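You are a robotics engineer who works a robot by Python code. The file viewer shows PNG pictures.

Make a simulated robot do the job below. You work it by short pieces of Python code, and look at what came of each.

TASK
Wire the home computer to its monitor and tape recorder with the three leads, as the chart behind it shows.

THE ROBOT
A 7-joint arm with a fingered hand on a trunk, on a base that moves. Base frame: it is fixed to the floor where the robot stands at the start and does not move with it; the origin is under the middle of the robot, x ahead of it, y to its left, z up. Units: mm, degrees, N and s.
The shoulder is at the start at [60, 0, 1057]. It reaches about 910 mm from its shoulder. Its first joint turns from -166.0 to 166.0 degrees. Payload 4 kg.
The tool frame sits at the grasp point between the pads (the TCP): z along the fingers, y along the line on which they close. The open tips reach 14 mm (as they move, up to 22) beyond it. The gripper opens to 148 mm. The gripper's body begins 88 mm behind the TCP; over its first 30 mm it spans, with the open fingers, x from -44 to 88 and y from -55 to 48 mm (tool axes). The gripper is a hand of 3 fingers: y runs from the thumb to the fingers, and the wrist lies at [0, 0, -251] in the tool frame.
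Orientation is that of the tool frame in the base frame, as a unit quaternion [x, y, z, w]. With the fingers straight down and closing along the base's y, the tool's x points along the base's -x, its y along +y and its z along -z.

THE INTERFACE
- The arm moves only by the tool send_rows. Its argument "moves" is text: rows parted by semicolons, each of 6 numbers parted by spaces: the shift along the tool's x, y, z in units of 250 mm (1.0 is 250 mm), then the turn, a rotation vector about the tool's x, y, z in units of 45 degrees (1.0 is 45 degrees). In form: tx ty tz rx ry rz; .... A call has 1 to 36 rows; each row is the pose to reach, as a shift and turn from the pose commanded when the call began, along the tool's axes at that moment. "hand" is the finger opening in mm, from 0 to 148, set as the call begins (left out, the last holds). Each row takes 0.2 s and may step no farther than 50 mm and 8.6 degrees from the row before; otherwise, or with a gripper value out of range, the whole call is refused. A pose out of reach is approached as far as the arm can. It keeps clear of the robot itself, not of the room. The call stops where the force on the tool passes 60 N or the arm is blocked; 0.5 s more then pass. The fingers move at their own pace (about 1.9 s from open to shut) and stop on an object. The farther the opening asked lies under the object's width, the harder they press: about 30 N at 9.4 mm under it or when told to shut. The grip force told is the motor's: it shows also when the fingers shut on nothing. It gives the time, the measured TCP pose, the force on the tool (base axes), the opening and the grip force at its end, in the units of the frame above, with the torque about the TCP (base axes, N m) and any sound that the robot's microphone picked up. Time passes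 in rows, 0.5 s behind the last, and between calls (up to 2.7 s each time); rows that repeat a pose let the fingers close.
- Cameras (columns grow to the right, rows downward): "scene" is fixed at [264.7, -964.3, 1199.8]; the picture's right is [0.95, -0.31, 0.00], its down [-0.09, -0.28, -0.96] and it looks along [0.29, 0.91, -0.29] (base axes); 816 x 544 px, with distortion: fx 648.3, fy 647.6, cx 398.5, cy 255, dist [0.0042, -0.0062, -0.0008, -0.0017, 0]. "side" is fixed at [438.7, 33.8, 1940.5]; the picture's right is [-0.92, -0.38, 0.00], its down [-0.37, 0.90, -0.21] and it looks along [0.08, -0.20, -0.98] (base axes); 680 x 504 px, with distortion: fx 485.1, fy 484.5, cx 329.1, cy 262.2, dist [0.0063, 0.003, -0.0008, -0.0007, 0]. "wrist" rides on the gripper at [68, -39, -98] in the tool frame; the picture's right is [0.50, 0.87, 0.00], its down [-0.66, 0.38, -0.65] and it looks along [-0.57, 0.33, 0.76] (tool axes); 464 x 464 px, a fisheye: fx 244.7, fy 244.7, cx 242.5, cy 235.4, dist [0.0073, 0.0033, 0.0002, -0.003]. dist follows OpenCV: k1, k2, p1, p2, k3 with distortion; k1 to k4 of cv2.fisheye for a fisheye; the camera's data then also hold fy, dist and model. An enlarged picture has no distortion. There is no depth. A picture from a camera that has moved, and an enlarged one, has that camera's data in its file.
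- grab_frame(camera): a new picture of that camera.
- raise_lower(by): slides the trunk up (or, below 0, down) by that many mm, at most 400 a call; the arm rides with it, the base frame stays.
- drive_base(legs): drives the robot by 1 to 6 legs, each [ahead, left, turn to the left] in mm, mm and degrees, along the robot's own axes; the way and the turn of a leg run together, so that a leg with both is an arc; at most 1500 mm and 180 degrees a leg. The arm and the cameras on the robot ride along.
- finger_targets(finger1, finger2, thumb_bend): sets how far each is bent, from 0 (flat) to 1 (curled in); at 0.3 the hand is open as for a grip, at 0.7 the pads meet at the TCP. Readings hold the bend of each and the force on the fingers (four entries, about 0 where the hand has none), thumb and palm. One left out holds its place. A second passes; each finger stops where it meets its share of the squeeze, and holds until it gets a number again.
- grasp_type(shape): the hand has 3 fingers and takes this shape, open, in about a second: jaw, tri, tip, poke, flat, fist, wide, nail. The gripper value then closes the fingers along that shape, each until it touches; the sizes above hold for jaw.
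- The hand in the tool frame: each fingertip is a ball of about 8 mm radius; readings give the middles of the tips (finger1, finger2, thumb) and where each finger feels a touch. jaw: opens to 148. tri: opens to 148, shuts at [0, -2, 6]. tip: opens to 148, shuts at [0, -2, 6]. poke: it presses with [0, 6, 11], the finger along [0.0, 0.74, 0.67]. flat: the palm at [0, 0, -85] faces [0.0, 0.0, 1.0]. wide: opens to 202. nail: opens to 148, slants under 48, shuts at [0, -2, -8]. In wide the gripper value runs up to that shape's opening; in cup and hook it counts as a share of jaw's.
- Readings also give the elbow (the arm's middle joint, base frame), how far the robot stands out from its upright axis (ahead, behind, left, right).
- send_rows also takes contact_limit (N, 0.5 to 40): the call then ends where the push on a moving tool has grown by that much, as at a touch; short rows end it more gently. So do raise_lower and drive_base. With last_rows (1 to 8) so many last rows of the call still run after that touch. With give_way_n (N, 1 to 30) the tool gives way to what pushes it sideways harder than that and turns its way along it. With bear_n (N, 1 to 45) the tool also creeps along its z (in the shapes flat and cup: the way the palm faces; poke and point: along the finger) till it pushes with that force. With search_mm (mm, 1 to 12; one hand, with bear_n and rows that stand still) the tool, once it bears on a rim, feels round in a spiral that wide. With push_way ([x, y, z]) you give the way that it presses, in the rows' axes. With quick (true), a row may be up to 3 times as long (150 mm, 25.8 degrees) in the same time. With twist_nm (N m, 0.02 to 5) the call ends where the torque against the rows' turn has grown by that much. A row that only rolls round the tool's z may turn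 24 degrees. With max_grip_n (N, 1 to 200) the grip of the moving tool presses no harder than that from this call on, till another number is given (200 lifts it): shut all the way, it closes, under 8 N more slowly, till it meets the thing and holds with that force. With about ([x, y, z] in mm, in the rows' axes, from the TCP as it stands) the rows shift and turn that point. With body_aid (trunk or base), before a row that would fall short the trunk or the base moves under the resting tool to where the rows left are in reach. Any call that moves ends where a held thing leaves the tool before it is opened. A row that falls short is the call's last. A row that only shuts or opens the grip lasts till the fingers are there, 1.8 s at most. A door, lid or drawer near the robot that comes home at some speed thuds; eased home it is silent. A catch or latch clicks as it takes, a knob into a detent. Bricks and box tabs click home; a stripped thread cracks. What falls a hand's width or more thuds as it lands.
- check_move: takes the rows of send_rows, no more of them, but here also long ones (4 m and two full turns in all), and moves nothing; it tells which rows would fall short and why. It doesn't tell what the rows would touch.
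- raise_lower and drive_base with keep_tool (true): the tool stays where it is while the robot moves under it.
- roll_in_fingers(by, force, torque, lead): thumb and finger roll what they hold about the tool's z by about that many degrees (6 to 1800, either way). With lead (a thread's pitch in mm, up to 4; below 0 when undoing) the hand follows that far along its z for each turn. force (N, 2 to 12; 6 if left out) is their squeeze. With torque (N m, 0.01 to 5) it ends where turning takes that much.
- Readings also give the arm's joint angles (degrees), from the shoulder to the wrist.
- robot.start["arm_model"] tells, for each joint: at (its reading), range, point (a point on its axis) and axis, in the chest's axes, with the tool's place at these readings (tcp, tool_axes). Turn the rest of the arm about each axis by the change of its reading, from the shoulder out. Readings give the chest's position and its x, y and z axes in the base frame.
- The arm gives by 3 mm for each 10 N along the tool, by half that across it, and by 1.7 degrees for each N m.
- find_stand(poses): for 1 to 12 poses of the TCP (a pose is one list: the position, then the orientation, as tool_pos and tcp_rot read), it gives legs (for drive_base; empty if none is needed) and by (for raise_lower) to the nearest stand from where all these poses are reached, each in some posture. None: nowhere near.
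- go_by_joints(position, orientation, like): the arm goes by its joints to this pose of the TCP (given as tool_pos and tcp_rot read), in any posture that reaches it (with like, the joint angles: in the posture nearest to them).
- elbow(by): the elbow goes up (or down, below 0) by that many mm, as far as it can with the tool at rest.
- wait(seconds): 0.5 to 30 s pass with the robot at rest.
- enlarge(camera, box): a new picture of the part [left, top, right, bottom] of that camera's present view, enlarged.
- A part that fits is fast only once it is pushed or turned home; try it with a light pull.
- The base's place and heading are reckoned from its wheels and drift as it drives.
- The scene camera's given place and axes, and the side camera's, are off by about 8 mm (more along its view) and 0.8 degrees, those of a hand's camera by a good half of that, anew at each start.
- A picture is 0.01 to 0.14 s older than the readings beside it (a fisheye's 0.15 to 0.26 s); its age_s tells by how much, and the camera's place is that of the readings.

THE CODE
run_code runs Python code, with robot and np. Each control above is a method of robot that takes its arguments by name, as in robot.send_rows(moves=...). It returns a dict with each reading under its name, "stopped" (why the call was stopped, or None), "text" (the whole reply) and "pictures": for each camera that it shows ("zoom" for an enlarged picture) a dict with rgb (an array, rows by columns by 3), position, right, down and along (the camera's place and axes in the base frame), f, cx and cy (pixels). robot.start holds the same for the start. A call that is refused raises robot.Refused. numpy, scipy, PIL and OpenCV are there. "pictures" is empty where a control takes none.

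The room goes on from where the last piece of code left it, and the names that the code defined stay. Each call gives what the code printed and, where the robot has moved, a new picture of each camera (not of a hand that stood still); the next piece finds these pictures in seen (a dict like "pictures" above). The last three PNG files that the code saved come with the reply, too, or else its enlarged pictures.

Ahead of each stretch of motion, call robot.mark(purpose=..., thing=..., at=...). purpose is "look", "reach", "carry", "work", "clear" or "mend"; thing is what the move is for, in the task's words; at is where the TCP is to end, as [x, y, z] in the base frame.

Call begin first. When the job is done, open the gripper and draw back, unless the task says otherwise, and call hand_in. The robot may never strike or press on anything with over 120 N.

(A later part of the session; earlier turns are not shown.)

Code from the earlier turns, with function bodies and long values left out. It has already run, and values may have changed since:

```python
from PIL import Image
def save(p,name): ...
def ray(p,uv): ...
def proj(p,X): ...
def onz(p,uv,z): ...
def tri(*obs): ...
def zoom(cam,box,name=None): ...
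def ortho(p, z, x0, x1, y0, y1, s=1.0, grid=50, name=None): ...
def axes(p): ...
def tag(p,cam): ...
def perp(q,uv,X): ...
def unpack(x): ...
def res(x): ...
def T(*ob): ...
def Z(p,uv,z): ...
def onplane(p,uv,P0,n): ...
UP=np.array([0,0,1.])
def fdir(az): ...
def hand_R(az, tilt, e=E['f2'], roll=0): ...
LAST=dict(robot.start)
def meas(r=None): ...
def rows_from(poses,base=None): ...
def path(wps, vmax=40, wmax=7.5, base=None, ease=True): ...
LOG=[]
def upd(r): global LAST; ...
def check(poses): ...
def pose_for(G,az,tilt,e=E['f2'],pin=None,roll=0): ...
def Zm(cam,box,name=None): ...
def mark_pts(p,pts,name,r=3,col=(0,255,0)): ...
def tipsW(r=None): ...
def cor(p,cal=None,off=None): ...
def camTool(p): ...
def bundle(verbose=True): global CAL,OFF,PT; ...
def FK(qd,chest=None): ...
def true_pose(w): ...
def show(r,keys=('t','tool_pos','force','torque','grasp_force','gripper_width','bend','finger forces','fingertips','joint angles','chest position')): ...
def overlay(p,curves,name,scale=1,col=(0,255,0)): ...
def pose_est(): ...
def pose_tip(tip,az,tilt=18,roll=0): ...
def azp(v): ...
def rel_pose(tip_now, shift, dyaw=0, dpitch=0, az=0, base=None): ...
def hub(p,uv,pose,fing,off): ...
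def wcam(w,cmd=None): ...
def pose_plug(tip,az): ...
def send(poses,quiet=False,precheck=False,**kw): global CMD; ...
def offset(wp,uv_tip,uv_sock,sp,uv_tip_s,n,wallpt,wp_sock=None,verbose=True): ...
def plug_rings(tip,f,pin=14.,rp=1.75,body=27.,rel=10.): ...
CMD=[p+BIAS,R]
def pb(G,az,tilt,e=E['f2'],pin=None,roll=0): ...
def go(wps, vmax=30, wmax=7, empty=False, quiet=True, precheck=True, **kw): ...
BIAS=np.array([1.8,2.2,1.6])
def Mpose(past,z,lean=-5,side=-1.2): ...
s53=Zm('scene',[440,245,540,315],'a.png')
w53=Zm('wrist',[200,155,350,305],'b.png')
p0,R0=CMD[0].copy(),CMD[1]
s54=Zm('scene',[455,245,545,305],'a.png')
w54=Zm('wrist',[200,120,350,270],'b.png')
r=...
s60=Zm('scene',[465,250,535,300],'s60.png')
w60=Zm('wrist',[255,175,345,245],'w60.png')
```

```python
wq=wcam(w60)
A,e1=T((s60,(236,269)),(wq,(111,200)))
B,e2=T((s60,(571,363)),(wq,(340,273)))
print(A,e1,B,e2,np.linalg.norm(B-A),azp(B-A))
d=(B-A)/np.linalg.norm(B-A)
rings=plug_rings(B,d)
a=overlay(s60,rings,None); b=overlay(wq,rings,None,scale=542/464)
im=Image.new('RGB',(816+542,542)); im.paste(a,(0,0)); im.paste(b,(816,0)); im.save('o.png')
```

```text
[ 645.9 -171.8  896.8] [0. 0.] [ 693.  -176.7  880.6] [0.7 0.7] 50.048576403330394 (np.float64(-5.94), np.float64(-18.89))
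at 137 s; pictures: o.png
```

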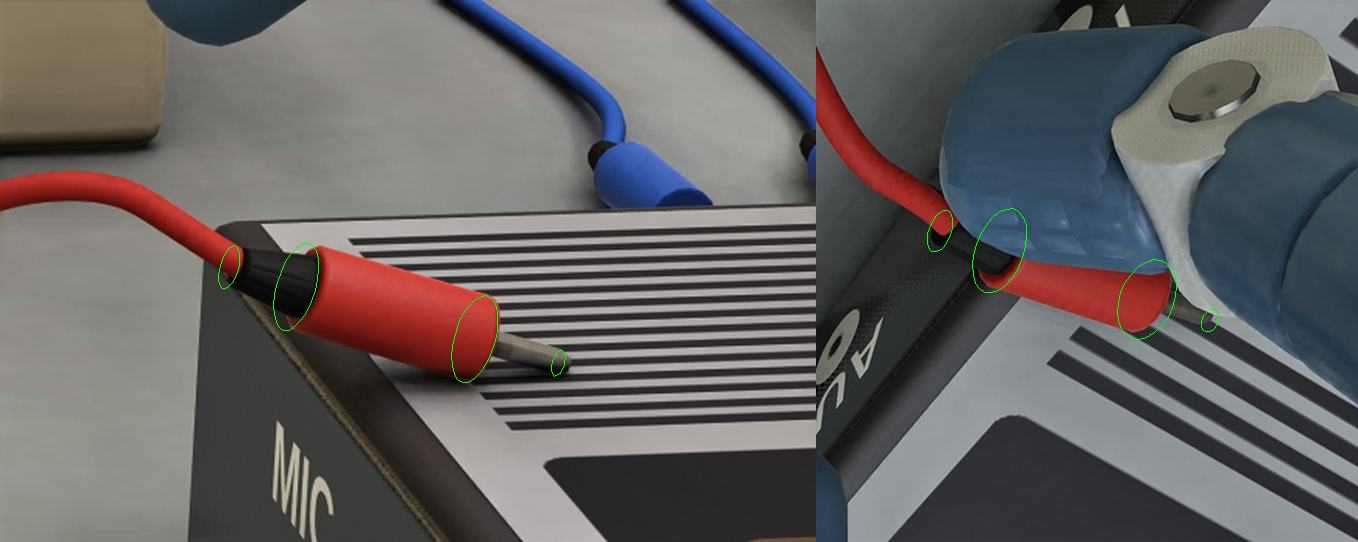

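```python
print(T((s54,(542,348)),(wcam(w54),(354,312))),T((s54,(264,268)),(wcam(w54),(222,268))))
for i,l in enumerate(LOG):
    extra=[x for x in l['text'].split('\n') if x.split(':')[0] in('heard','stopped','mean force') or 'heard' in x or 'mean' in x]
    print(i,l.get('t'),l.get('tool_pos'),l.get('force'),l.get('bend'),l.get('finger forces')[:5] if l.get('finger forces') else None,(l.get('stopped') or '')[:70],[e[:60] for e in extra if not e.startswith('stopped')])
```

```text
6.3, -159.0, 872.4] [-0.4, -0.1, -0.7] [0.7, 0.04, 0.7] [0.1, 0.0, 0.0, 0.0, 0.0] stopped in row 4: the held thing left the tool; the commanded pose is  []
18 33.9 [279.3, -366.4, 860.4] [-0.8, 0.5, -0.1] [0.7, 0.04, 0.7] [0.0, 0.1, 0.0, 0.1, 0.0]  []
19 34.7 [279.3, -366.3, 860.8] [0.5, -0.7, 0.9] [0.64, 0.04, 0.64] [0.1, 0.0, 0.0, 0.1, 0.0]  ['mean force: [-0.02, -0.14, -0.11]']
20 35.8 [276.9, -368.2, 842.9] [0.5, 0.3, 0.9] [0.64, 0.04, 0.64] [0.0, 0.1, 0.0, 0.1, 0.0]  []
21 37.9 [279.0, -369.0, 838.6] [-0.1, -1.9, 3.4] [0.64, 0.04, 0.64] [3.8, 0.0, 0.0, 0.0, 0.0] stopped in row 8: the force on the tool changed by as much as was aske []
22 39.2 [278.0, -367.1, 840.0] [0.2, 1.7, 6.4] [0.65, 0.04, 0.69] [11.3, 0.1, 0.0, 0.1, 6.1]  ['mean force: [0.62, 0.81, 5.79]']
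23 40.7 [277.8, -368.5, 841.4] [1.0, -0.6, 7.4] [0.65, 0.04, 0.64] [7.2, 0.0, 0.0, 0.1, 0.1]  ['mean force: [-0.11, 0.51, 5.94]']
24 41.8 [277.2, -367.7, 841.1] [0.2, 0.2, 0.4] [0.66, 0.04, 0.64] [0.0, 0.0, 0.0, 0.0, 0.1]  []
25 42.8 [277.1, -367.7, 841.1] [-0.7, -0.1, -0.2] [0.6, 0.04, 0.6] [0.0, 0.1, 0.0, 0.0, 0.0]  ['mean force: [0.18, -0.06, 0.11]']
26 43.7 [277.1, -367.8, 841.1] [-0.3, 0.2, 0.8] [0.64, 0.04, 0.64] [0.1, 0.0, 0.1, 0.1, 0.1]  ['mean force: [0.22, -0.27, 0.09]']
27 45.6 [277.8, -369.1, 839.3] [0.5, 0.9, 2.2] [0.64, 0.04, 0.64] [0.1, 0.0, 0.0, 0.0, 2.0] stopped in row 7: the force on the tool changed by as much as was aske []
28 46.7 [277.8, -369.3, 839.8] [0.3, -1.6, 2.4] [0.68, 0.04, 0.7] [6.8, 0.0, 0.0, 0.0, 9.1]  ['mean force: [0.17, 0.47, 1.78]']
29 47.9 [280.2, -368.7, 851.2] [0.1, -0.1, 0.0] [0.68, 0.04, 0.7] [0.0, 0.0, 0.1, 0.0, 0.0] stopped in row 3: the held thing left the tool; the commanded pose is  []
30 48.9 [279.6, -369.3, 869.9] [-0.7, 0.2, -0.1] [0.68, 0.04, 0.7] [0.0, 0.0, 0.1, 0.0, 0.0]  []
31 49.8 [279.6, -369.4, 869.7] [1.1, 0.1, -0.3] [0.31, 0.29, 0.31] [0.1, 0.0, 0.0, 0.0, 0.0]  []
32 53.7 [279.7, -366.7, 863.0] [-0.1, -0.5, -0.8] [0.69, 0.69, 0.57] [0.0, 0.0, 0.1, 0.0, 0.0]  []
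33 55.0 [277.9, -379.3, 831.4] [0.4, 0.4, -0.7] [0.69, 0.69, 0.57] [0.0, 0.0, 0.1, 0.0, 0.0]  []
34 56.6 [277.6, -379.7, 825.6] [-0.1, 0.3, 0.7] [0.69, 0.69, 0.57] [0.2, 0.0, 0.1, 0.0, 0.8] stopped in row 6: the force on the tool changed by as much as was aske []
35 58.8 [277.8, -379.1, 824.3] [0.7, -0.5, 4.7] [0.73, 0.74, 0.6] [8.0, 6.1, 0.0, 0.0, 8.0]  ['mean force: [-0.38, -0.15, 2.62]']
36 59.7 [277.7, -378.9, 835.3] [0.4, 0.5, -0.6] [0.72, 0.74, 0.6] [8.1, 5.0, 0.1, 0.1, 7.8]  []
37 61.0 [277.7, -378.9, 835.2] [0.1, -0.1, -0.1] [0.73, 0.63, 0.61] [8.1, 0.2, 0.1, 0.0, 8.0]  ['mean force: [0.13, -0.11, -0.04]']
38 63.7 [279.2, -379.9, 866.2] [0.2, 0.3, -0.3] [0.73, 0.6, 0.61] [8.1, 0.0, 0.0, 0.1, 8.0]  []
39 65.0 [279.2, -380.1, 866.0] [-0.5, -0.1, 0.8] [0.73, 0.47, 0.61] [7.8, 0.0, 0.1, 0.0, 8.1]  ['mean force: [0.13, -0.02, -0.22]']
40 66.1 [279.2, -380.1, 866.0] [0.4, -0.9, 0.2] [0.73, 0.37, 0.62] [7.9, 0.1, 0.0, 0.0, 8.2]  ['mean force: [0.11, 0.03, -0.2]']
41 67.2 [279.2, -380.1, 866.0] [0.8, 0.9, 0.1] [0.73, 0.29, 0.61] [8.8, 0.1, 0.0, 0.0, 8.6]  ['mean force: [0.1, -0.06, -0.14]']
42 68.2 [279.2, -380.1, 866.0] [0.4, -0.1, -0.1] [0.73, 0.24, 0.6] [8.9, 0.0, 0.0, 0.0, 8.5]  ['mean force: [-0.03, -0.14, -0.11]']
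43 69.2 [279.2, -380.0, 866.0] [-0.3, 0.4, 0.0] [0.73, 0.18, 0.95] [8.8, 0.0, 0.0, 0.0, 8.3]  ['mean force: [-0.04, 0.21, -0.16]']
44 70.1 [279.2, -380.1, 866.0] [0.4, -0.6, -0.1] [0.73, 0.13, 0.98] [8.8, 0.0, 0.0, 0.0, 8.1]  ['mean force: [0.14, 0.05, -0.6]']
45 71.0 [279.2, -380.0, 866.0] [0.1, 0.5, 0.1] [0.73, 0.07, 0.99] [7.9, 0.0, 0.1, 0.1, 7.6]  ['mean force: [0.1, 0.13, 0.04]']
46 71.9 [279.2, -380.1, 866.0] [0.1, -0.5, -0.1] [0.73, 0.01, 1.0] [7.0, 0.0, 0.0, 0.0, 6.8]  ['mean force: [-0.18, 0.14, -0.29]']
47 74.9 [304.5, -259.9, 869.6] [-1.0, 0.2, -0.5] [0.73, 0.01, 1.0] [7.4, 0.0, 0.1, 0.1, 7.3]  []
48 77.8 [303.2, -258.4, 868.2] [-0.4, 0.6, -0.4] [0.73, 0.01, 1.0] [7.4, 0.0, 0.0, 0.1, 7.5]  []
49 80.2 [342.4, -183.9, 845.1] [0.5, -0.6, -0.7] [0.73, 0.01, 1.0] [7.5, 0.1, 0.0, 0.1, 7.7]  []
50 81.6 [352.2, -183.2, 843.0] [0.1, 0.5, 0.7] [0.73, 0.01, 1.0] [7.6, 0.0, 0.0, 0.1, 7.7]  []
51 84.4 [363.6, -184.9, 842.1] [-1.1, 0.7, 0.5] [0.73, 0.01, 1.0] [7.9, 0.1, 0.0, 0.1, 7.9] stopped in row 12: the force on the tool changed by as much as was ask []
52 86.6 [368.8, -185.7, 843.2] [-8.9, 1.7, 0.5] [0.73, 0.01, 0.98] [9.6, 0.1, 0.1, 0.0, 9.2]  ['mean force: [-9.81, 2.27, 1.03]']
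53 87.3 [368.1, -185.4, 842.9] [-3.6, 0.2, 0.8] [0.73, 0.01, 0.98] [8.7, 0.0, 0.0, 0.1, 8.9]  []
54 88.5 [369.9, -184.1, 842.9] [0.2, 0.4, 0.4] [0.7, 0.01, 0.58] [0.0, 0.1, 0.1, 0.0, 0.0]  ['mean force: [-0.46, 0.28, 0.52]']
55 89.8 [369.9, -184.3, 842.9] [0.0, 0.0, -0.2] [0.66, 0.01, 0.63] [0.1, 0.1, 0.1, 0.1, 0.0]  ['mean force: [-0.38, 0.84, -0.04]']
56 91.6 [338.6, -183.4, 851.1] [0.1, -0.3, 0.2] [0.62, 0.01, 0.63] [0.0, 0.1, 0.1, 0.0, 0.0]  []
57 92.3 [341.0, -183.1, 852.5] [-0.8, 0.6, -0.3] [0.62, 0.01, 0.63] [0.1, 0.0, 0.1, 0.0, 0.0]  []
58 93.5 [338.5, -184.2, 850.5] [-4.3, -1.3, -0.5] [0.66, 0.01, 0.7] [6.8, 0.0, 0.0, 0.0, 9.7]  ['mean force: [-1.72, -0.39, -0.08]']
59 95.9 [344.5, -184.1, 851.7] [-9.2, -0.3, 0.6] [0.67, 0.01, 0.7] [7.6, 0.0, 0.0, 0.0, 12.0]  ['mean force: [-8.55, -0.45, -0.03]', 'heard: snap']
60 97.6 [343.8, -185.1, 853.0] [3.3, -2.7, -0.2] [0.67, 0.01, 0.7] [7.5, 0.1, 0.0, 0.0, 8.9]  ['mean force: [2.64, -2.71, -0.28]']
61 98.7 [343.1, -184.1, 853.1] [-0.6, 0.2, 0.4] [0.62, 0.01, 0.62] [0.1, 0.0, 0.1, 0.0, 0.0]  ['mean force: [0.44, -0.88, -0.32]']
62 100.4 [355.9, -186.9, 937.1] [-0.2, -0.3, -0.4] [0.62, 0.01, 0.62] [0.0, 0.0, 0.0, 0.1, 0.0]  []
63 102.0 [495.6, -298.7, 937.2] [-0.3, 0.3, 0.1] [0.62, 0.01, 0.62] [0.0, 0.0, 0.0, 0.0, 0.0]  []
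64 104.5 [629.5, -141.3, 903.6] [0.1, 0.9, 0.3] [0.62, 0.01, 0.62] [0.0, 0.0, 0.0, 0.1, 0.0]  []
65 105.9 [638.7, -143.2, 875.8] [0.4, -0.5, 0.7] [0.62, 0.01, 0.62] [0.0, 0.0, 0.0, 0.0, 0.1]  []
66 108.8 [670.1, -147.5, 874.6] [-1.1, -0.1, 0.4] [0.61, 0.01, 0.62] [0.6, 0.0, 0.0, 0.0, 0.5]  ['mean force: [-2.08, 1.23, 0.51]']
67 109.5 [667.5, -146.0, 875.3] [0.1, 0.0, 1.0] [0.63, 0.01, 0.63] [0.3, 0.0, 0.1, 0.0, 0.1] stopped in row 2: the held thing left the tool; the commanded pose is  []
68 110.8 [668.1, -144.7, 876.9] [-1.4, 0.9, 3.2] [0.63, 0.29, 0.37] [3.8, 4.3, 0.1, 0.1, 0.1]  ['mean force: [-0.24, 0.38, 0.96]']
69 112.3 [657.7, -150.4, 886.1] [2.2, 0.2, 4.7] [0.63, 0.32, 0.24] [0.0, 4.6, 0.0, 0.0, 0.1] stopped in row 5: the held thing left the tool; the commanded pose is  []
70 114.0 [631.2, -157.7, 934.3] [0.7, 0.3, -0.4] [0.63, 0.37, 0.0] [0.1, 0.0, 0.1, 0.0, 0.1]  []
71 115.2 [631.2, -157.5, 934.0] [0.7, 0.2, -0.6] [0.63, 0.57, 0.0] [0.1, 0.0, 0.0, 0.0, 0.1]  ['mean force: [-0.09, 0.07, -0.08]']
72 117.5 [600.1, -162.7, 900.5] [0.2, -0.1, -0.6] [0.63, 0.63, 0.0] [0.0, 0.0, 0.1, 0.0, 0.1]  []
73 120.4 [592.5, -161.8, 852.7] [0.0, 0.8, -0.7] [0.63, 0.63, 0.0] [0.0, 0.0, 0.0, 0.1, 0.0]  []
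74 121.0 [592.9, -160.9, 848.9] [0.9, 0.4, -0.2] [0.63, 0.63, 0.0] [0.0, 0.1, 0.0, 0.0, 0.0]  []
75 122.3 [593.1, -160.9, 848.9] [-0.3, 0.6, 0.2] [0.68, 0.67, 0.0] [4.1, 3.7, 0.1, 0.0, 0.0]  ['mean force: [0.03, -0.04, -0.1]']
76 125.0 [645.7, -163.3, 910.4] [-0.2, 0.1, 1.0] [0.69, 0.69, 0.0] [0.2, 0.1, 0.0, 0.0, 0.0] stopped in row 12: the held thing left the tool; the commanded pose is []
77 126.1 [645.7, -163.4, 910.4] [-0.8, 1.0, 0.4] [0.7, 0.7, 0.0] [0.0, 0.1, 0.1, 0.0, 0.0]  ['mean force: [-0.09, 0.01, -0.12]']
78 128.3 [655.6, -165.3, 954.1] [-0.5, 0.7, 0.0] [0.7, 0.7, 0.0] [0.1, 0.0, 0.0, 0.1, 0.0]  []
79 130.7 [643.5, -162.6, 930.9] [-0.2, -0.2, 0.7] [0.7, 0.7, 0.0] [0.0, 0.0, 0.0, 0.0, 0.1]  []
80 133.5 [617.5, -159.9, 886.8] [0.5, -0.2, 0.6] [0.7, 0.7, 0.0] [0.0, 0.0, 0.0, 0.1, 0.0]  []
81 134.8 [617.8, -159.9, 886.4] [1.4, -0.6, -0.4] [0.63, 0.63, 0.0] [0.0, 0.0, 0.0, 0.0, 0.1]  ['mean force: [0.11, -0.06, 0.06]']
82 136.9 [623.0, -159.4, 956.6] [0.4, 0.3, 0.7] [0.59, 0.59, 0.0] [0.1, 0.0, 0.0, 0.0, 0.0]  []
at 137 s; pictures: none, as the robot has not moved
```

```python
tipR=B.copy(); dR=d.copy()
G=tipR-dR*(14+20)+np.array([0,0,1.0])
print(G)
robot.mark(purpose='mend',thing='red lead plug',at=list(np.round(pose_for(G,-6,1.5)[0],1)))
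r=upd(robot.finger_targets(finger1=0.62,finger2=0.0,thumb_bend=0.62)); show(r)
r=go([pb(G+np.array([0,0,45]),-6,1.5),pb(G+np.array([0,0,24]),-6,1.5)],vmax=20,wmax=7,empty=True); show(r)
print(tipsW())
w61=Zm('wrist',[170,150,330,310],'w61.png')
s61=Zm('scene',[455,235,545,300],'s61.png')
```

```text
[ 661.   -173.37  892.61]
t 138.1 | tool_pos [623.0, -159.3, 956.5] | force [-0.6, -0.3, -0.5] | torque [0.0, 0.0, -0.03] | grasp_force 0.1 | gripper_width 69.2 | bend [0.62, 0.42, 0.46] | finger forces [0.1, 0.0, 0.1, 0.0, 0.1, 0.0] | fingertips [[19.7, 11.7, 6.0], [-50.2, 29.5, 8.5], [-0.1, -70.0, 8.6]] | joint angles [7.7, 44.3, 4.1, 64.5, -2.3, 79.0, 5.9] | chest position [19.4, -111.2, 1057.3]
    mean force: [0.2, 0.03, -0.02]
t 141.0 | tool_pos [667.6, -173.8, 922.1] | force [0.0, -0.1, -1.2] | torque [0.03, 0.0, -0.01] | grasp_force 0.0 | gripper_width 25.2 | bend [0.62, 0.11, 0.62] | finger forces [0.0, 0.0, 0.1, 0.1, 0.0, 0.0] | fingertips [[19.7, 11.7, 6.0], [-88.6, 51.9, -8.1], [-0.3, -22.4, 6.2]] | joint angles [14.6, 48.2, 15.8, 64.6, -12.9, 67.4, -52.9] | chest position [19.4, -111.3, 1057.3]
[[ 658.78 -152.74  915.81]
 [ 769.51 -184.31  932.69]
 [ 654.75 -192.06  915.66]]
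at 141 s; pictures: scene, wrist, side, w61.png, s61.png
```

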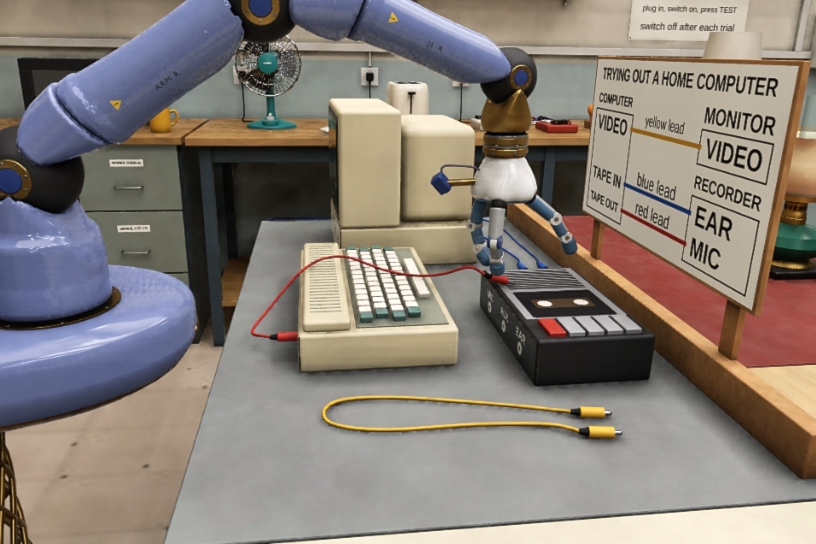

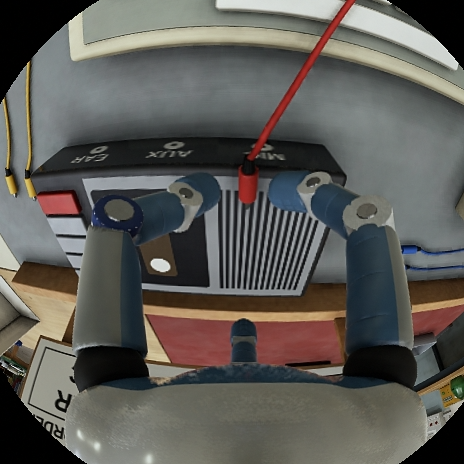

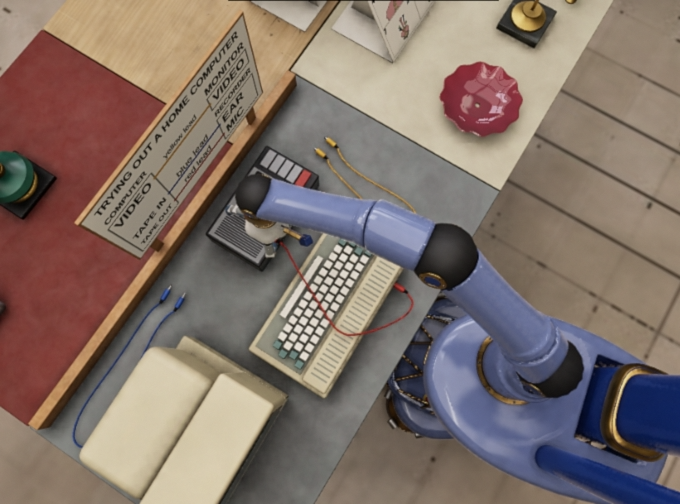

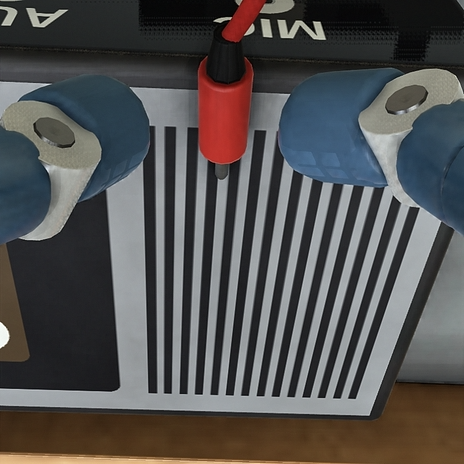

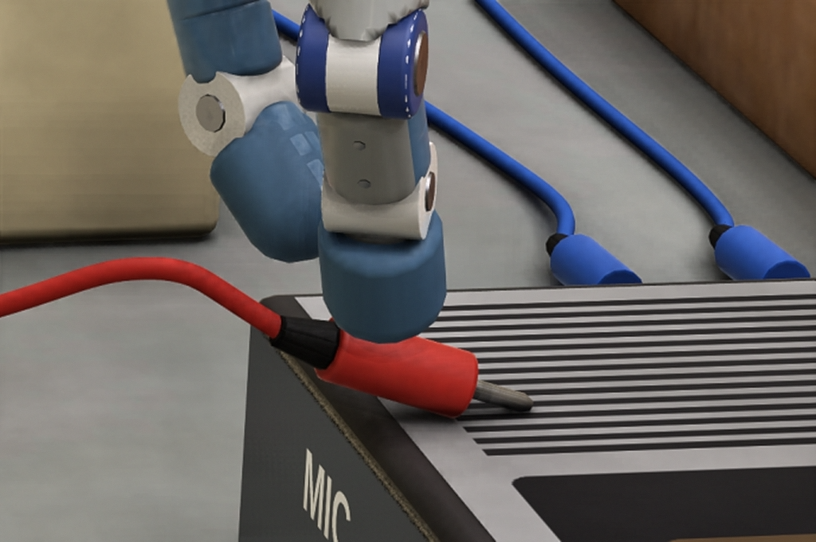

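```python
wq=wcam(w61)
A,e1=T((s61,(274,327)),(wq,(230,33)))
B,e2=T((s61,(533,404)),(wq,(221.5,178)))
print(A,e1,B,e2,np.linalg.norm(B-A),azp(B-A))
d=(B-A)/np.linalg.norm(B-A)
rings=plug_rings(B,d,body=26)
def circ(c,r,p):
    o=cor(p)['position']; v=c-o; v/=np.linalg.norm(v); a=np.cross(v,UP);a/=np.linalg.norm(a);b=np.cross(v,a)
    th=np.linspace(0,2*np.pi,25); return c+r*(np.outer(np.cos(th),a)+np.outer(np.sin(th),b))
def tipsC(r=None):
    r=LAST if r is None else r
    return np.array(r['fingertips'])@CMD[1].T+CMD[0]-BIAS
tp=tipsC()
a=overlay(s61,rings+[circ(tp[0],8.4,s61),circ(tp[2],8.4,s61)],None); b=overlay(wq,rings+[circ(tp[0],8.4,wq),circ(tp[2],8.4,wq)],None,scale=542/464)
im=Image.new('RGB',(816+542,542)); im.paste(a,(0,0)); im.paste(b,(816,0)); im.save('o.png')
G2=B-d*34; print(G2, G, (tp[0]+tp[2])/2)
```

```text
[ 646.6 -168.8  896.4] [0.5 0.5] [ 694.  -174.7  879.7] [0.9 0.9] 50.60098813264416 (np.float64(-7.1), np.float64(-19.27))
[ 662.15 -170.74  890.92] [ 661.   -173.37  892.61] [ 658.07 -172.85  916.43]
at 141 s; pictures: o.png
```

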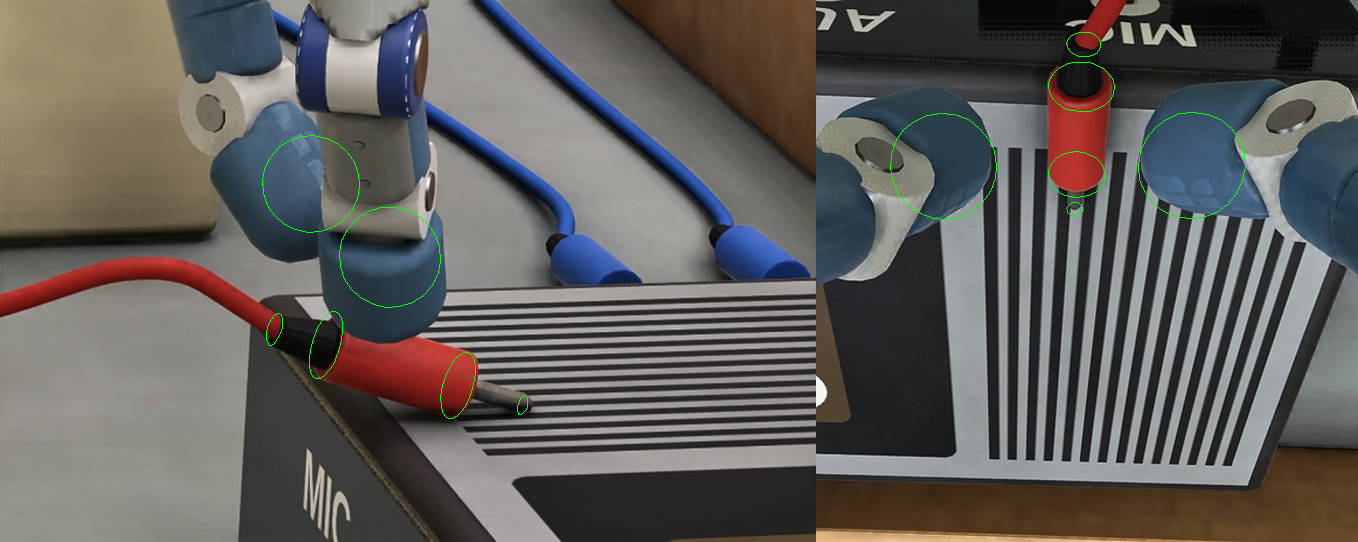

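```python
G=np.array([661.6,-171.0,892.6])
robot.mark(purpose='reach',thing='red lead plug',at=list(np.round(pose_for(G,-7,1.5)[0],1)))
r=send(path([pb(G+np.array([0,0,12]),-7,1.5),pb(G,-7,1.5)],vmax=6,wmax=3),contact_limit=3,max_grip_n=18)
print(tipsW())
w62=Zm('wrist',[170,150,330,310],'w62.png')
s62=Zm('scene',[455,235,545,300],'s62.png')
```

```text
t 142.9 | tool_pos [668.8, -172.6, 898.4] | force [-0.3, 0.4, 0.2] | torque [0.0, 0.02, 0.0] | grasp_force 0.0 | gripper_width 25.1 | bend [0.62, 0.03, 0.62] | finger forces [0.0, 0.0, 0.0, 0.1, 0.0, 0.1] | fingertips [[19.7, 11.7, 6.0], [-96.1, 56.2, -13.6], [-0.3, -22.4, 6.2]] | joint angles [14.2, 49.8, 15.2, 65.7, -13.1, 64.6, -51.5] | chest position [19.4, -111.2, 1057.3]
   meas-cmd [-2.48 -2.83 -2.01] [-0.18  0.04 -0.2 ]
[[ 660.34 -151.41  892.05]
 [ 778.95 -185.83  914.87]
 [ 655.66 -190.66  891.98]]
at 143 s; pictures: scene, wrist, side, w62.png, s62.png
```

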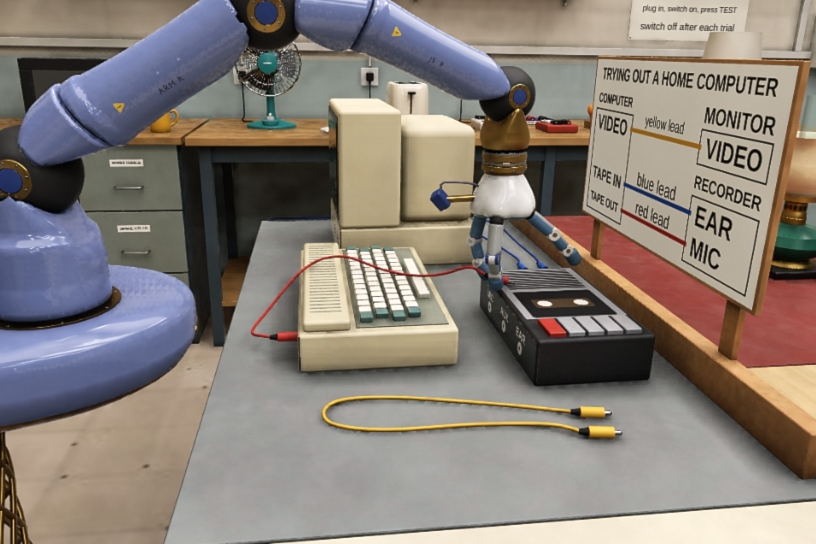

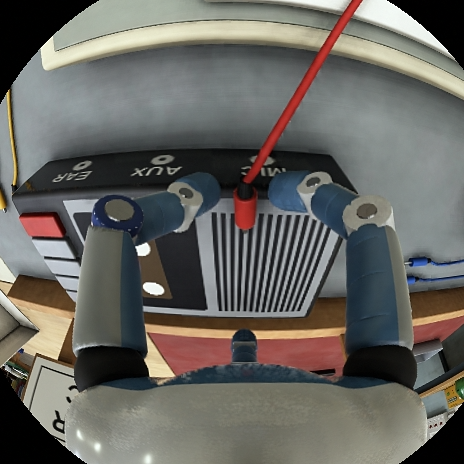

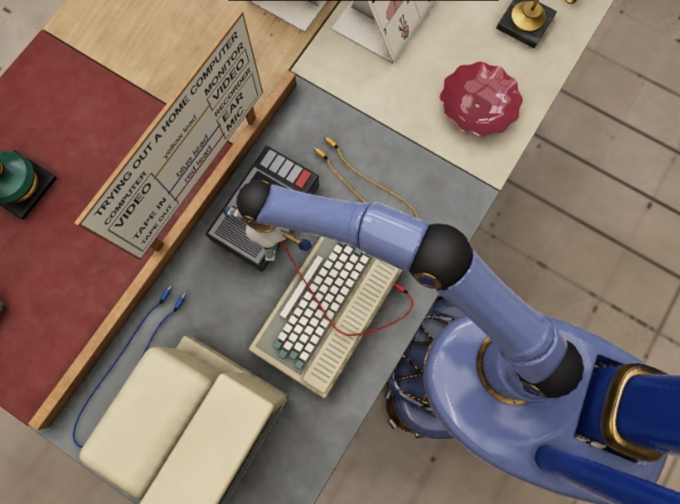

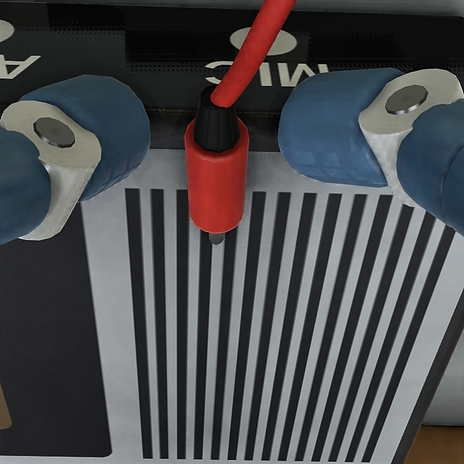

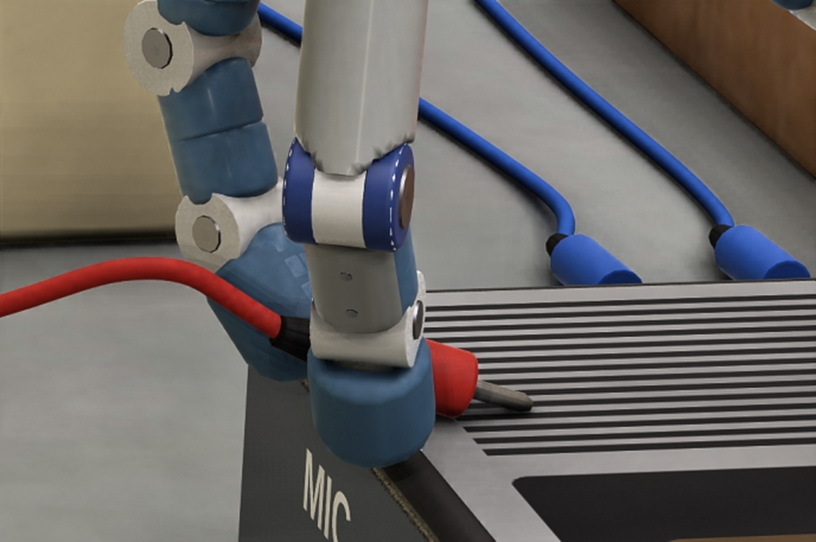

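```python
r=upd(robot.finger_targets(finger1=0.71,thumb_bend=0.705)); show(r)
w63=Zm('wrist',[170,150,330,310],'w63.png')
s63=Zm('scene',[455,235,545,300],'s63.png')
print(tipsW())
```

```text
t 144.2 | tool_pos [669.5, -174.2, 900.8] | force [-0.1, -1.3, 3.9] | torque [0.07, 0.0, -0.02] | grasp_force 11.6 | gripper_width 6.6 | bend [0.63, 0.03, 0.71] | finger forces [13.7, 0.0, 0.1, 0.1, 9.6, 0.0] | fingertips [[14.3, 11.6, 9.3], [-96.1, 56.2, -13.6], [0.7, -4.0, 4.3]] | joint angles [14.3, 49.7, 15.3, 65.5, -13.1, 64.8, -51.6] | chest position [19.1, -111.4, 1057.4]
    mean force: [-0.03, -0.4, 1.92]
    touch: [[12.9, 9.8, 10.0], -, [3.2, 0.9, 4.1]]
[[ 665.37 -156.36  891.31]
 [ 779.64 -187.46  917.32]
 [ 666.64 -176.98  896.44]]
at 144 s; pictures: scene, wrist, side, w63.png, s63.png
```

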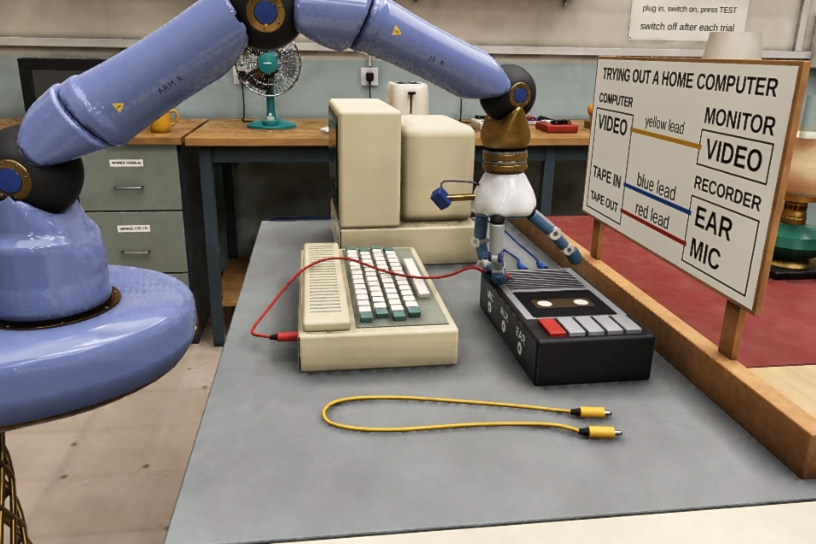

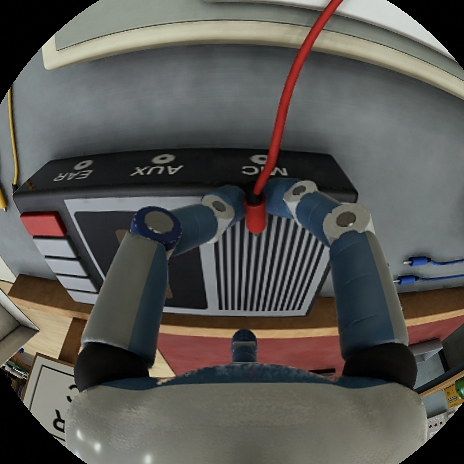

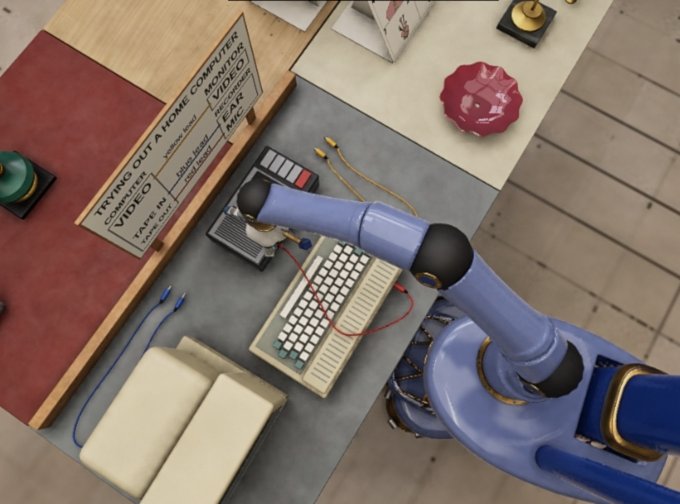

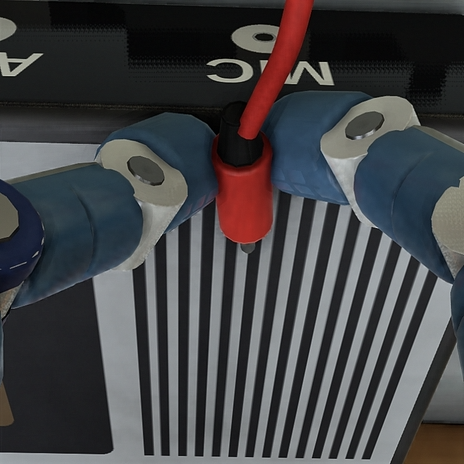

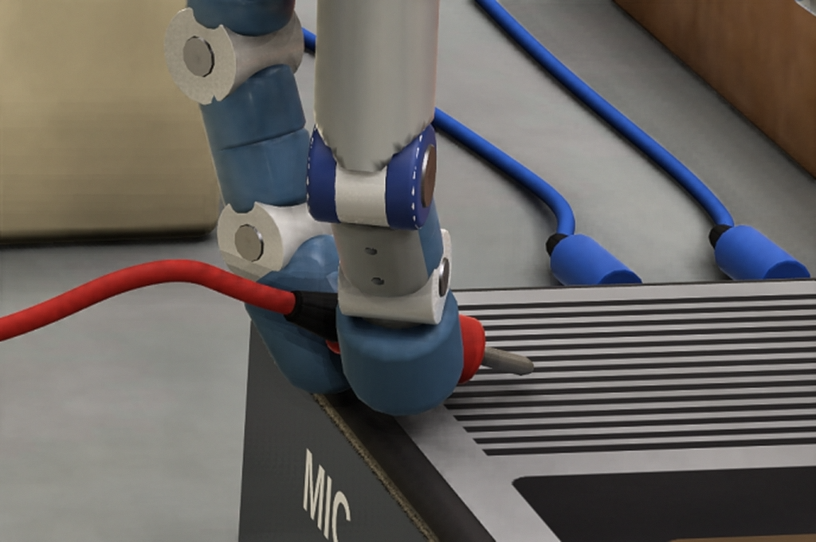

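```python
robot.mark(purpose='carry',thing='red lead plug',at=[664,-172,914])
r=send(path([pb(G+np.array([-3,0.4,14]),-7,3)],vmax=3.5,wmax=2))
w64=Zm('wrist',[170,150,330,310],'w64.png')
s64=Zm('scene',[455,235,545,300],'s64.png')
print(tipsW())
```

```text
t 145.9 | tool_pos [666.2, -173.0, 912.3] | force [-0.3, -1.0, 0.8] | torque [0.0, 0.01, -0.02] | grasp_force 6.5 | gripper_width 7.5 | bend [0.64, 0.03, 0.7] | finger forces [6.0, 0.0, 0.0, 0.0, 6.1, 0.0] | fingertips [[12.6, 9.4, 9.1], [-96.1, 56.2, -13.6], [-0.1, -8.4, 6.5]] | joint angles [14.5, 47.1, 15.3, 68.4, -13.1, 63.1, -51.2] | chest position [19.4, -111.2, 1057.3]
    touch: [[10.2, 5.1, 8.0], -, [2.5, -3.9, 6.1]]
   meas-cmd [-1.92 -3.65 -2.32] [-0.36  0.08 -0.21]
[[ 662.32 -158.01  902.8 ]
 [ 775.89 -186.12  931.64]
 [ 661.53 -179.84  905.64]]
at 146 s; pictures: scene, wrist, side, w64.png, s64.png
```

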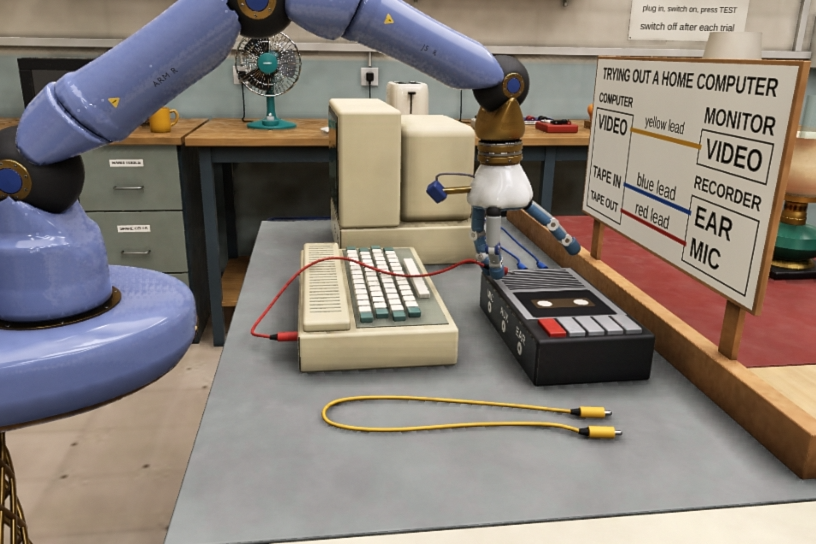

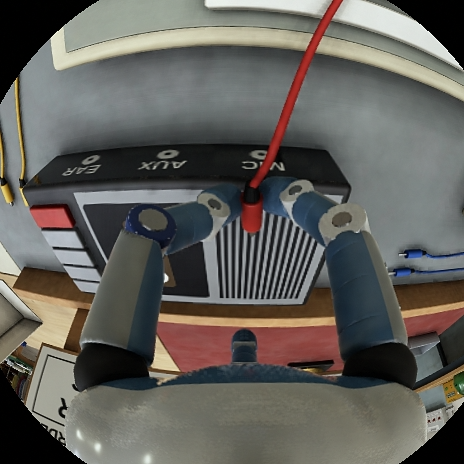

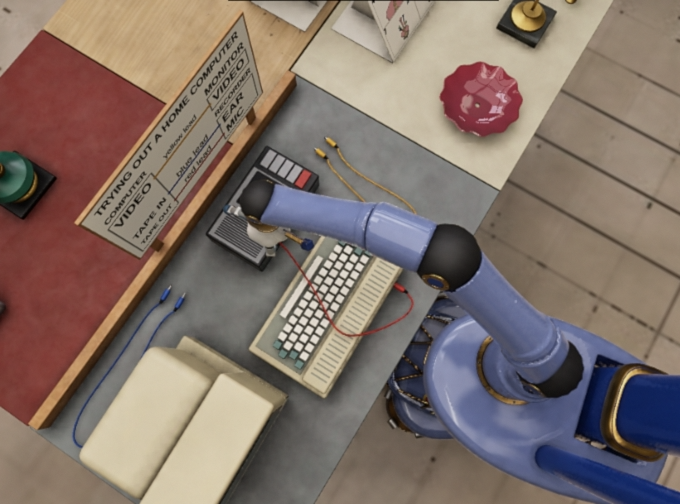

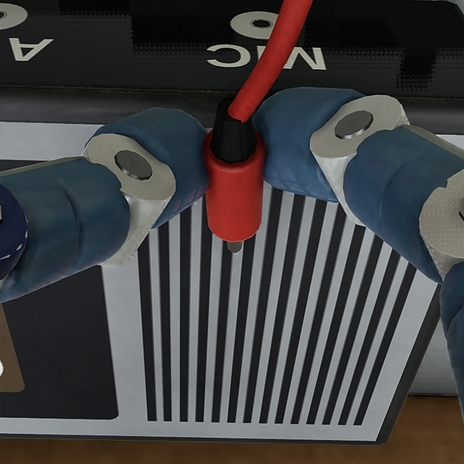

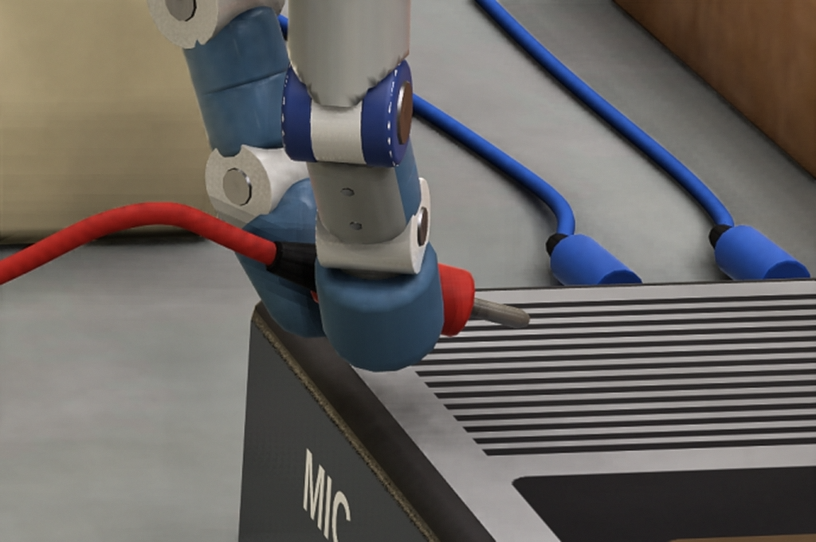

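```python
r=upd(robot.finger_targets(finger1=0.69)); show(r)
w65=Zm('wrist',[200,150,310,260],'w65.png')
s65=Zm('scene',[460,245,530,295],'s65.png')
print(tipsW())
```

```text
t 146.7 | tool_pos [666.2, -172.9, 912.3] | force [0.6, 0.5, -0.2] | torque [0.04, -0.01, -0.03] | grasp_force 5.5 | gripper_width 7.4 | bend [0.64, 0.03, 0.7] | finger forces [5.9, 0.0, 0.0, 0.0, 5.8, 0.0] | fingertips [[13.9, 9.9, 8.8], [-96.1, 56.2, -13.6], [0.6, -7.0, 5.2]] | joint angles [14.5, 47.1, 15.3, 68.4, -13.1, 63.2, -51.2] | chest position [19.4, -111.2, 1057.3]
    mean force: [0.09, 0.08, -0.18]
    touch: [[10.2, 7.1, 5.7], -, [3.0, -1.1, 3.8]]
[[ 661.57 -156.73  903.05]
 [ 775.89 -186.02  931.64]
 [ 661.76 -178.18  906.94]]
at 147 s; pictures: scene, wrist, side, w65.png, s65.png
```

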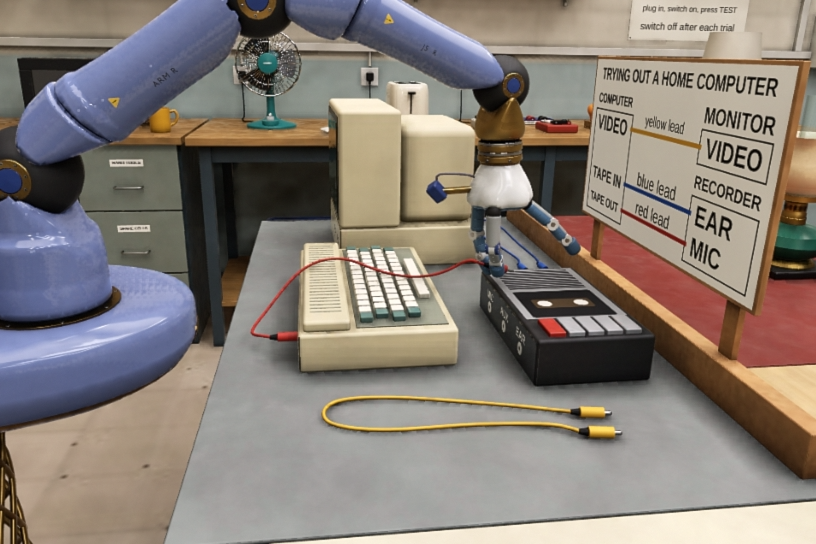

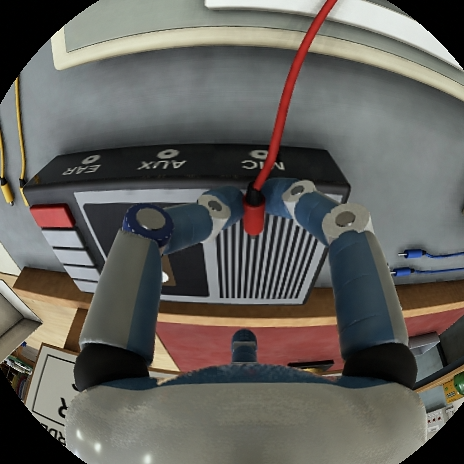

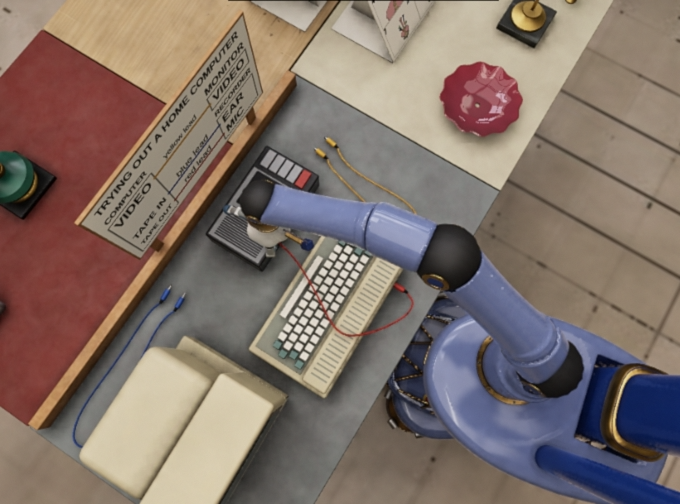

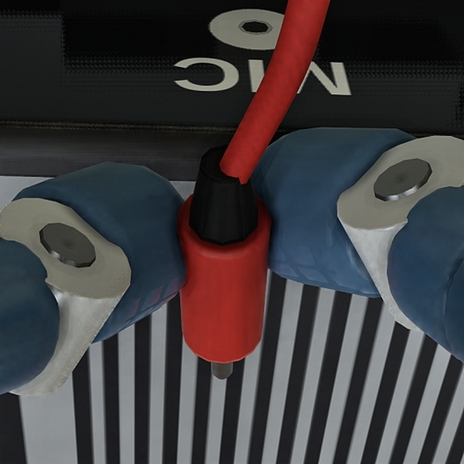

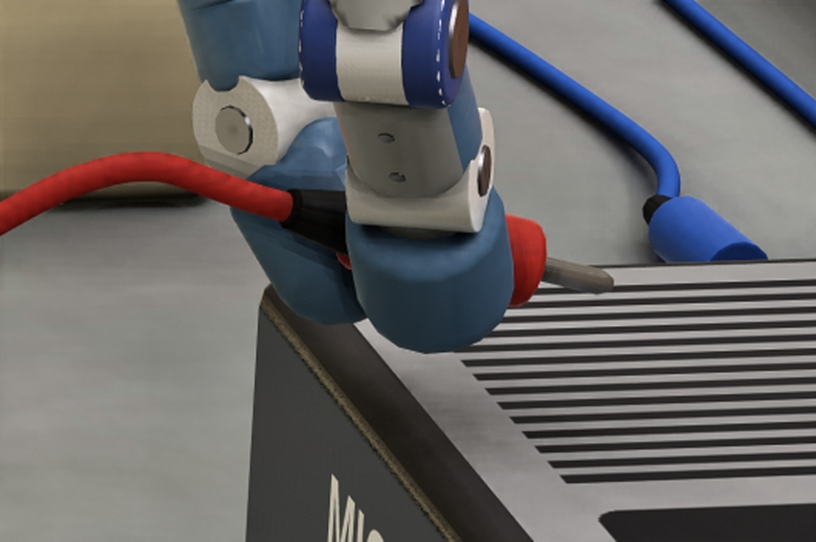

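```python
def inhand(s,w,sA,wA,sB,wB,name='o.png',pin=14.,body=26.,rp=1.75):
    wq=wcam(w)
    A,e1=T((s,sA),(wq,wA)); B,e2=T((s,sB),(wq,wB))
    d=(B-A)/np.linalg.norm(B-A)
    print('relief',A,e1,'tip',B,e2,'L %.1f'%np.linalg.norm(B-A),'az,pitch',azp(d))
    p,R=CMD[0]-BIAS,CMD[1]
    tt=R.T@(B-p); dt=R.T@d
    tp=np.array(LAST['fingertips'])
    for i in (0,2):
        v=tp[i]-tt; s_=-(v@dt); q=v+dt*s_; qw=R@q
        print('finger',i,'behind face %.1f'%(s_-pin),'dist %.1f'%np.linalg.norm(q),'world off',np.round(qw,1))
    rings=plug_rings(B,d,pin=pin,body=body,rp=rp)
    a=overlay(s,rings,None); b=overlay(wq,rings,None,scale=a.height/w['rgb'].shape[0])
    im=Image.new('RGB',(a.width+b.width,a.height)); im.paste(a,(0,0)); im.paste(b,(a.width,0)); im.save(name)
    return tt,dt,B,d
tt,dt,B,d=inhand(s64,w64,(270,255),(236,112),(530,320),(235,252),'o1.png')
tt,dt,B,d=inhand(s65,w65,(285,207),(232,166),(614,284),(222,378))
print(tt,dt)
```

```text
relief [ 647.6 -165.4  908.7] [0.5 0.5] tip [ 695.8 -169.9  894.1] [0.2 0.2] L 50.6 az,pitch (np.float64(-5.33), np.float64(-16.78))
finger 0 behind face 22.7 dist 11.4 world off [ 0.8 11.3 -0.8]
finger 2 behind face 21.6 dist 10.6 world off [  0.  -10.1   3.2]
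relief [ 648.1 -163.9  910.3] [0.1 0.1] tip [ 694.9 -169.   897.3] [0.3 0.3] L 48.8 az,pitch (np.float64(-6.22), np.float64(-15.44))
finger 0 behind face 21.0 dist 10.4 world off [ 0.3 10.  -2.8]
finger 2 behind face 19.6 dist 11.4 world off [ -0.8 -11.3   1.4]
[-20.55  18.81  17.16] [-0.81  0.49  0.32]
at 147 s; pictures: o1.png, o.png
```

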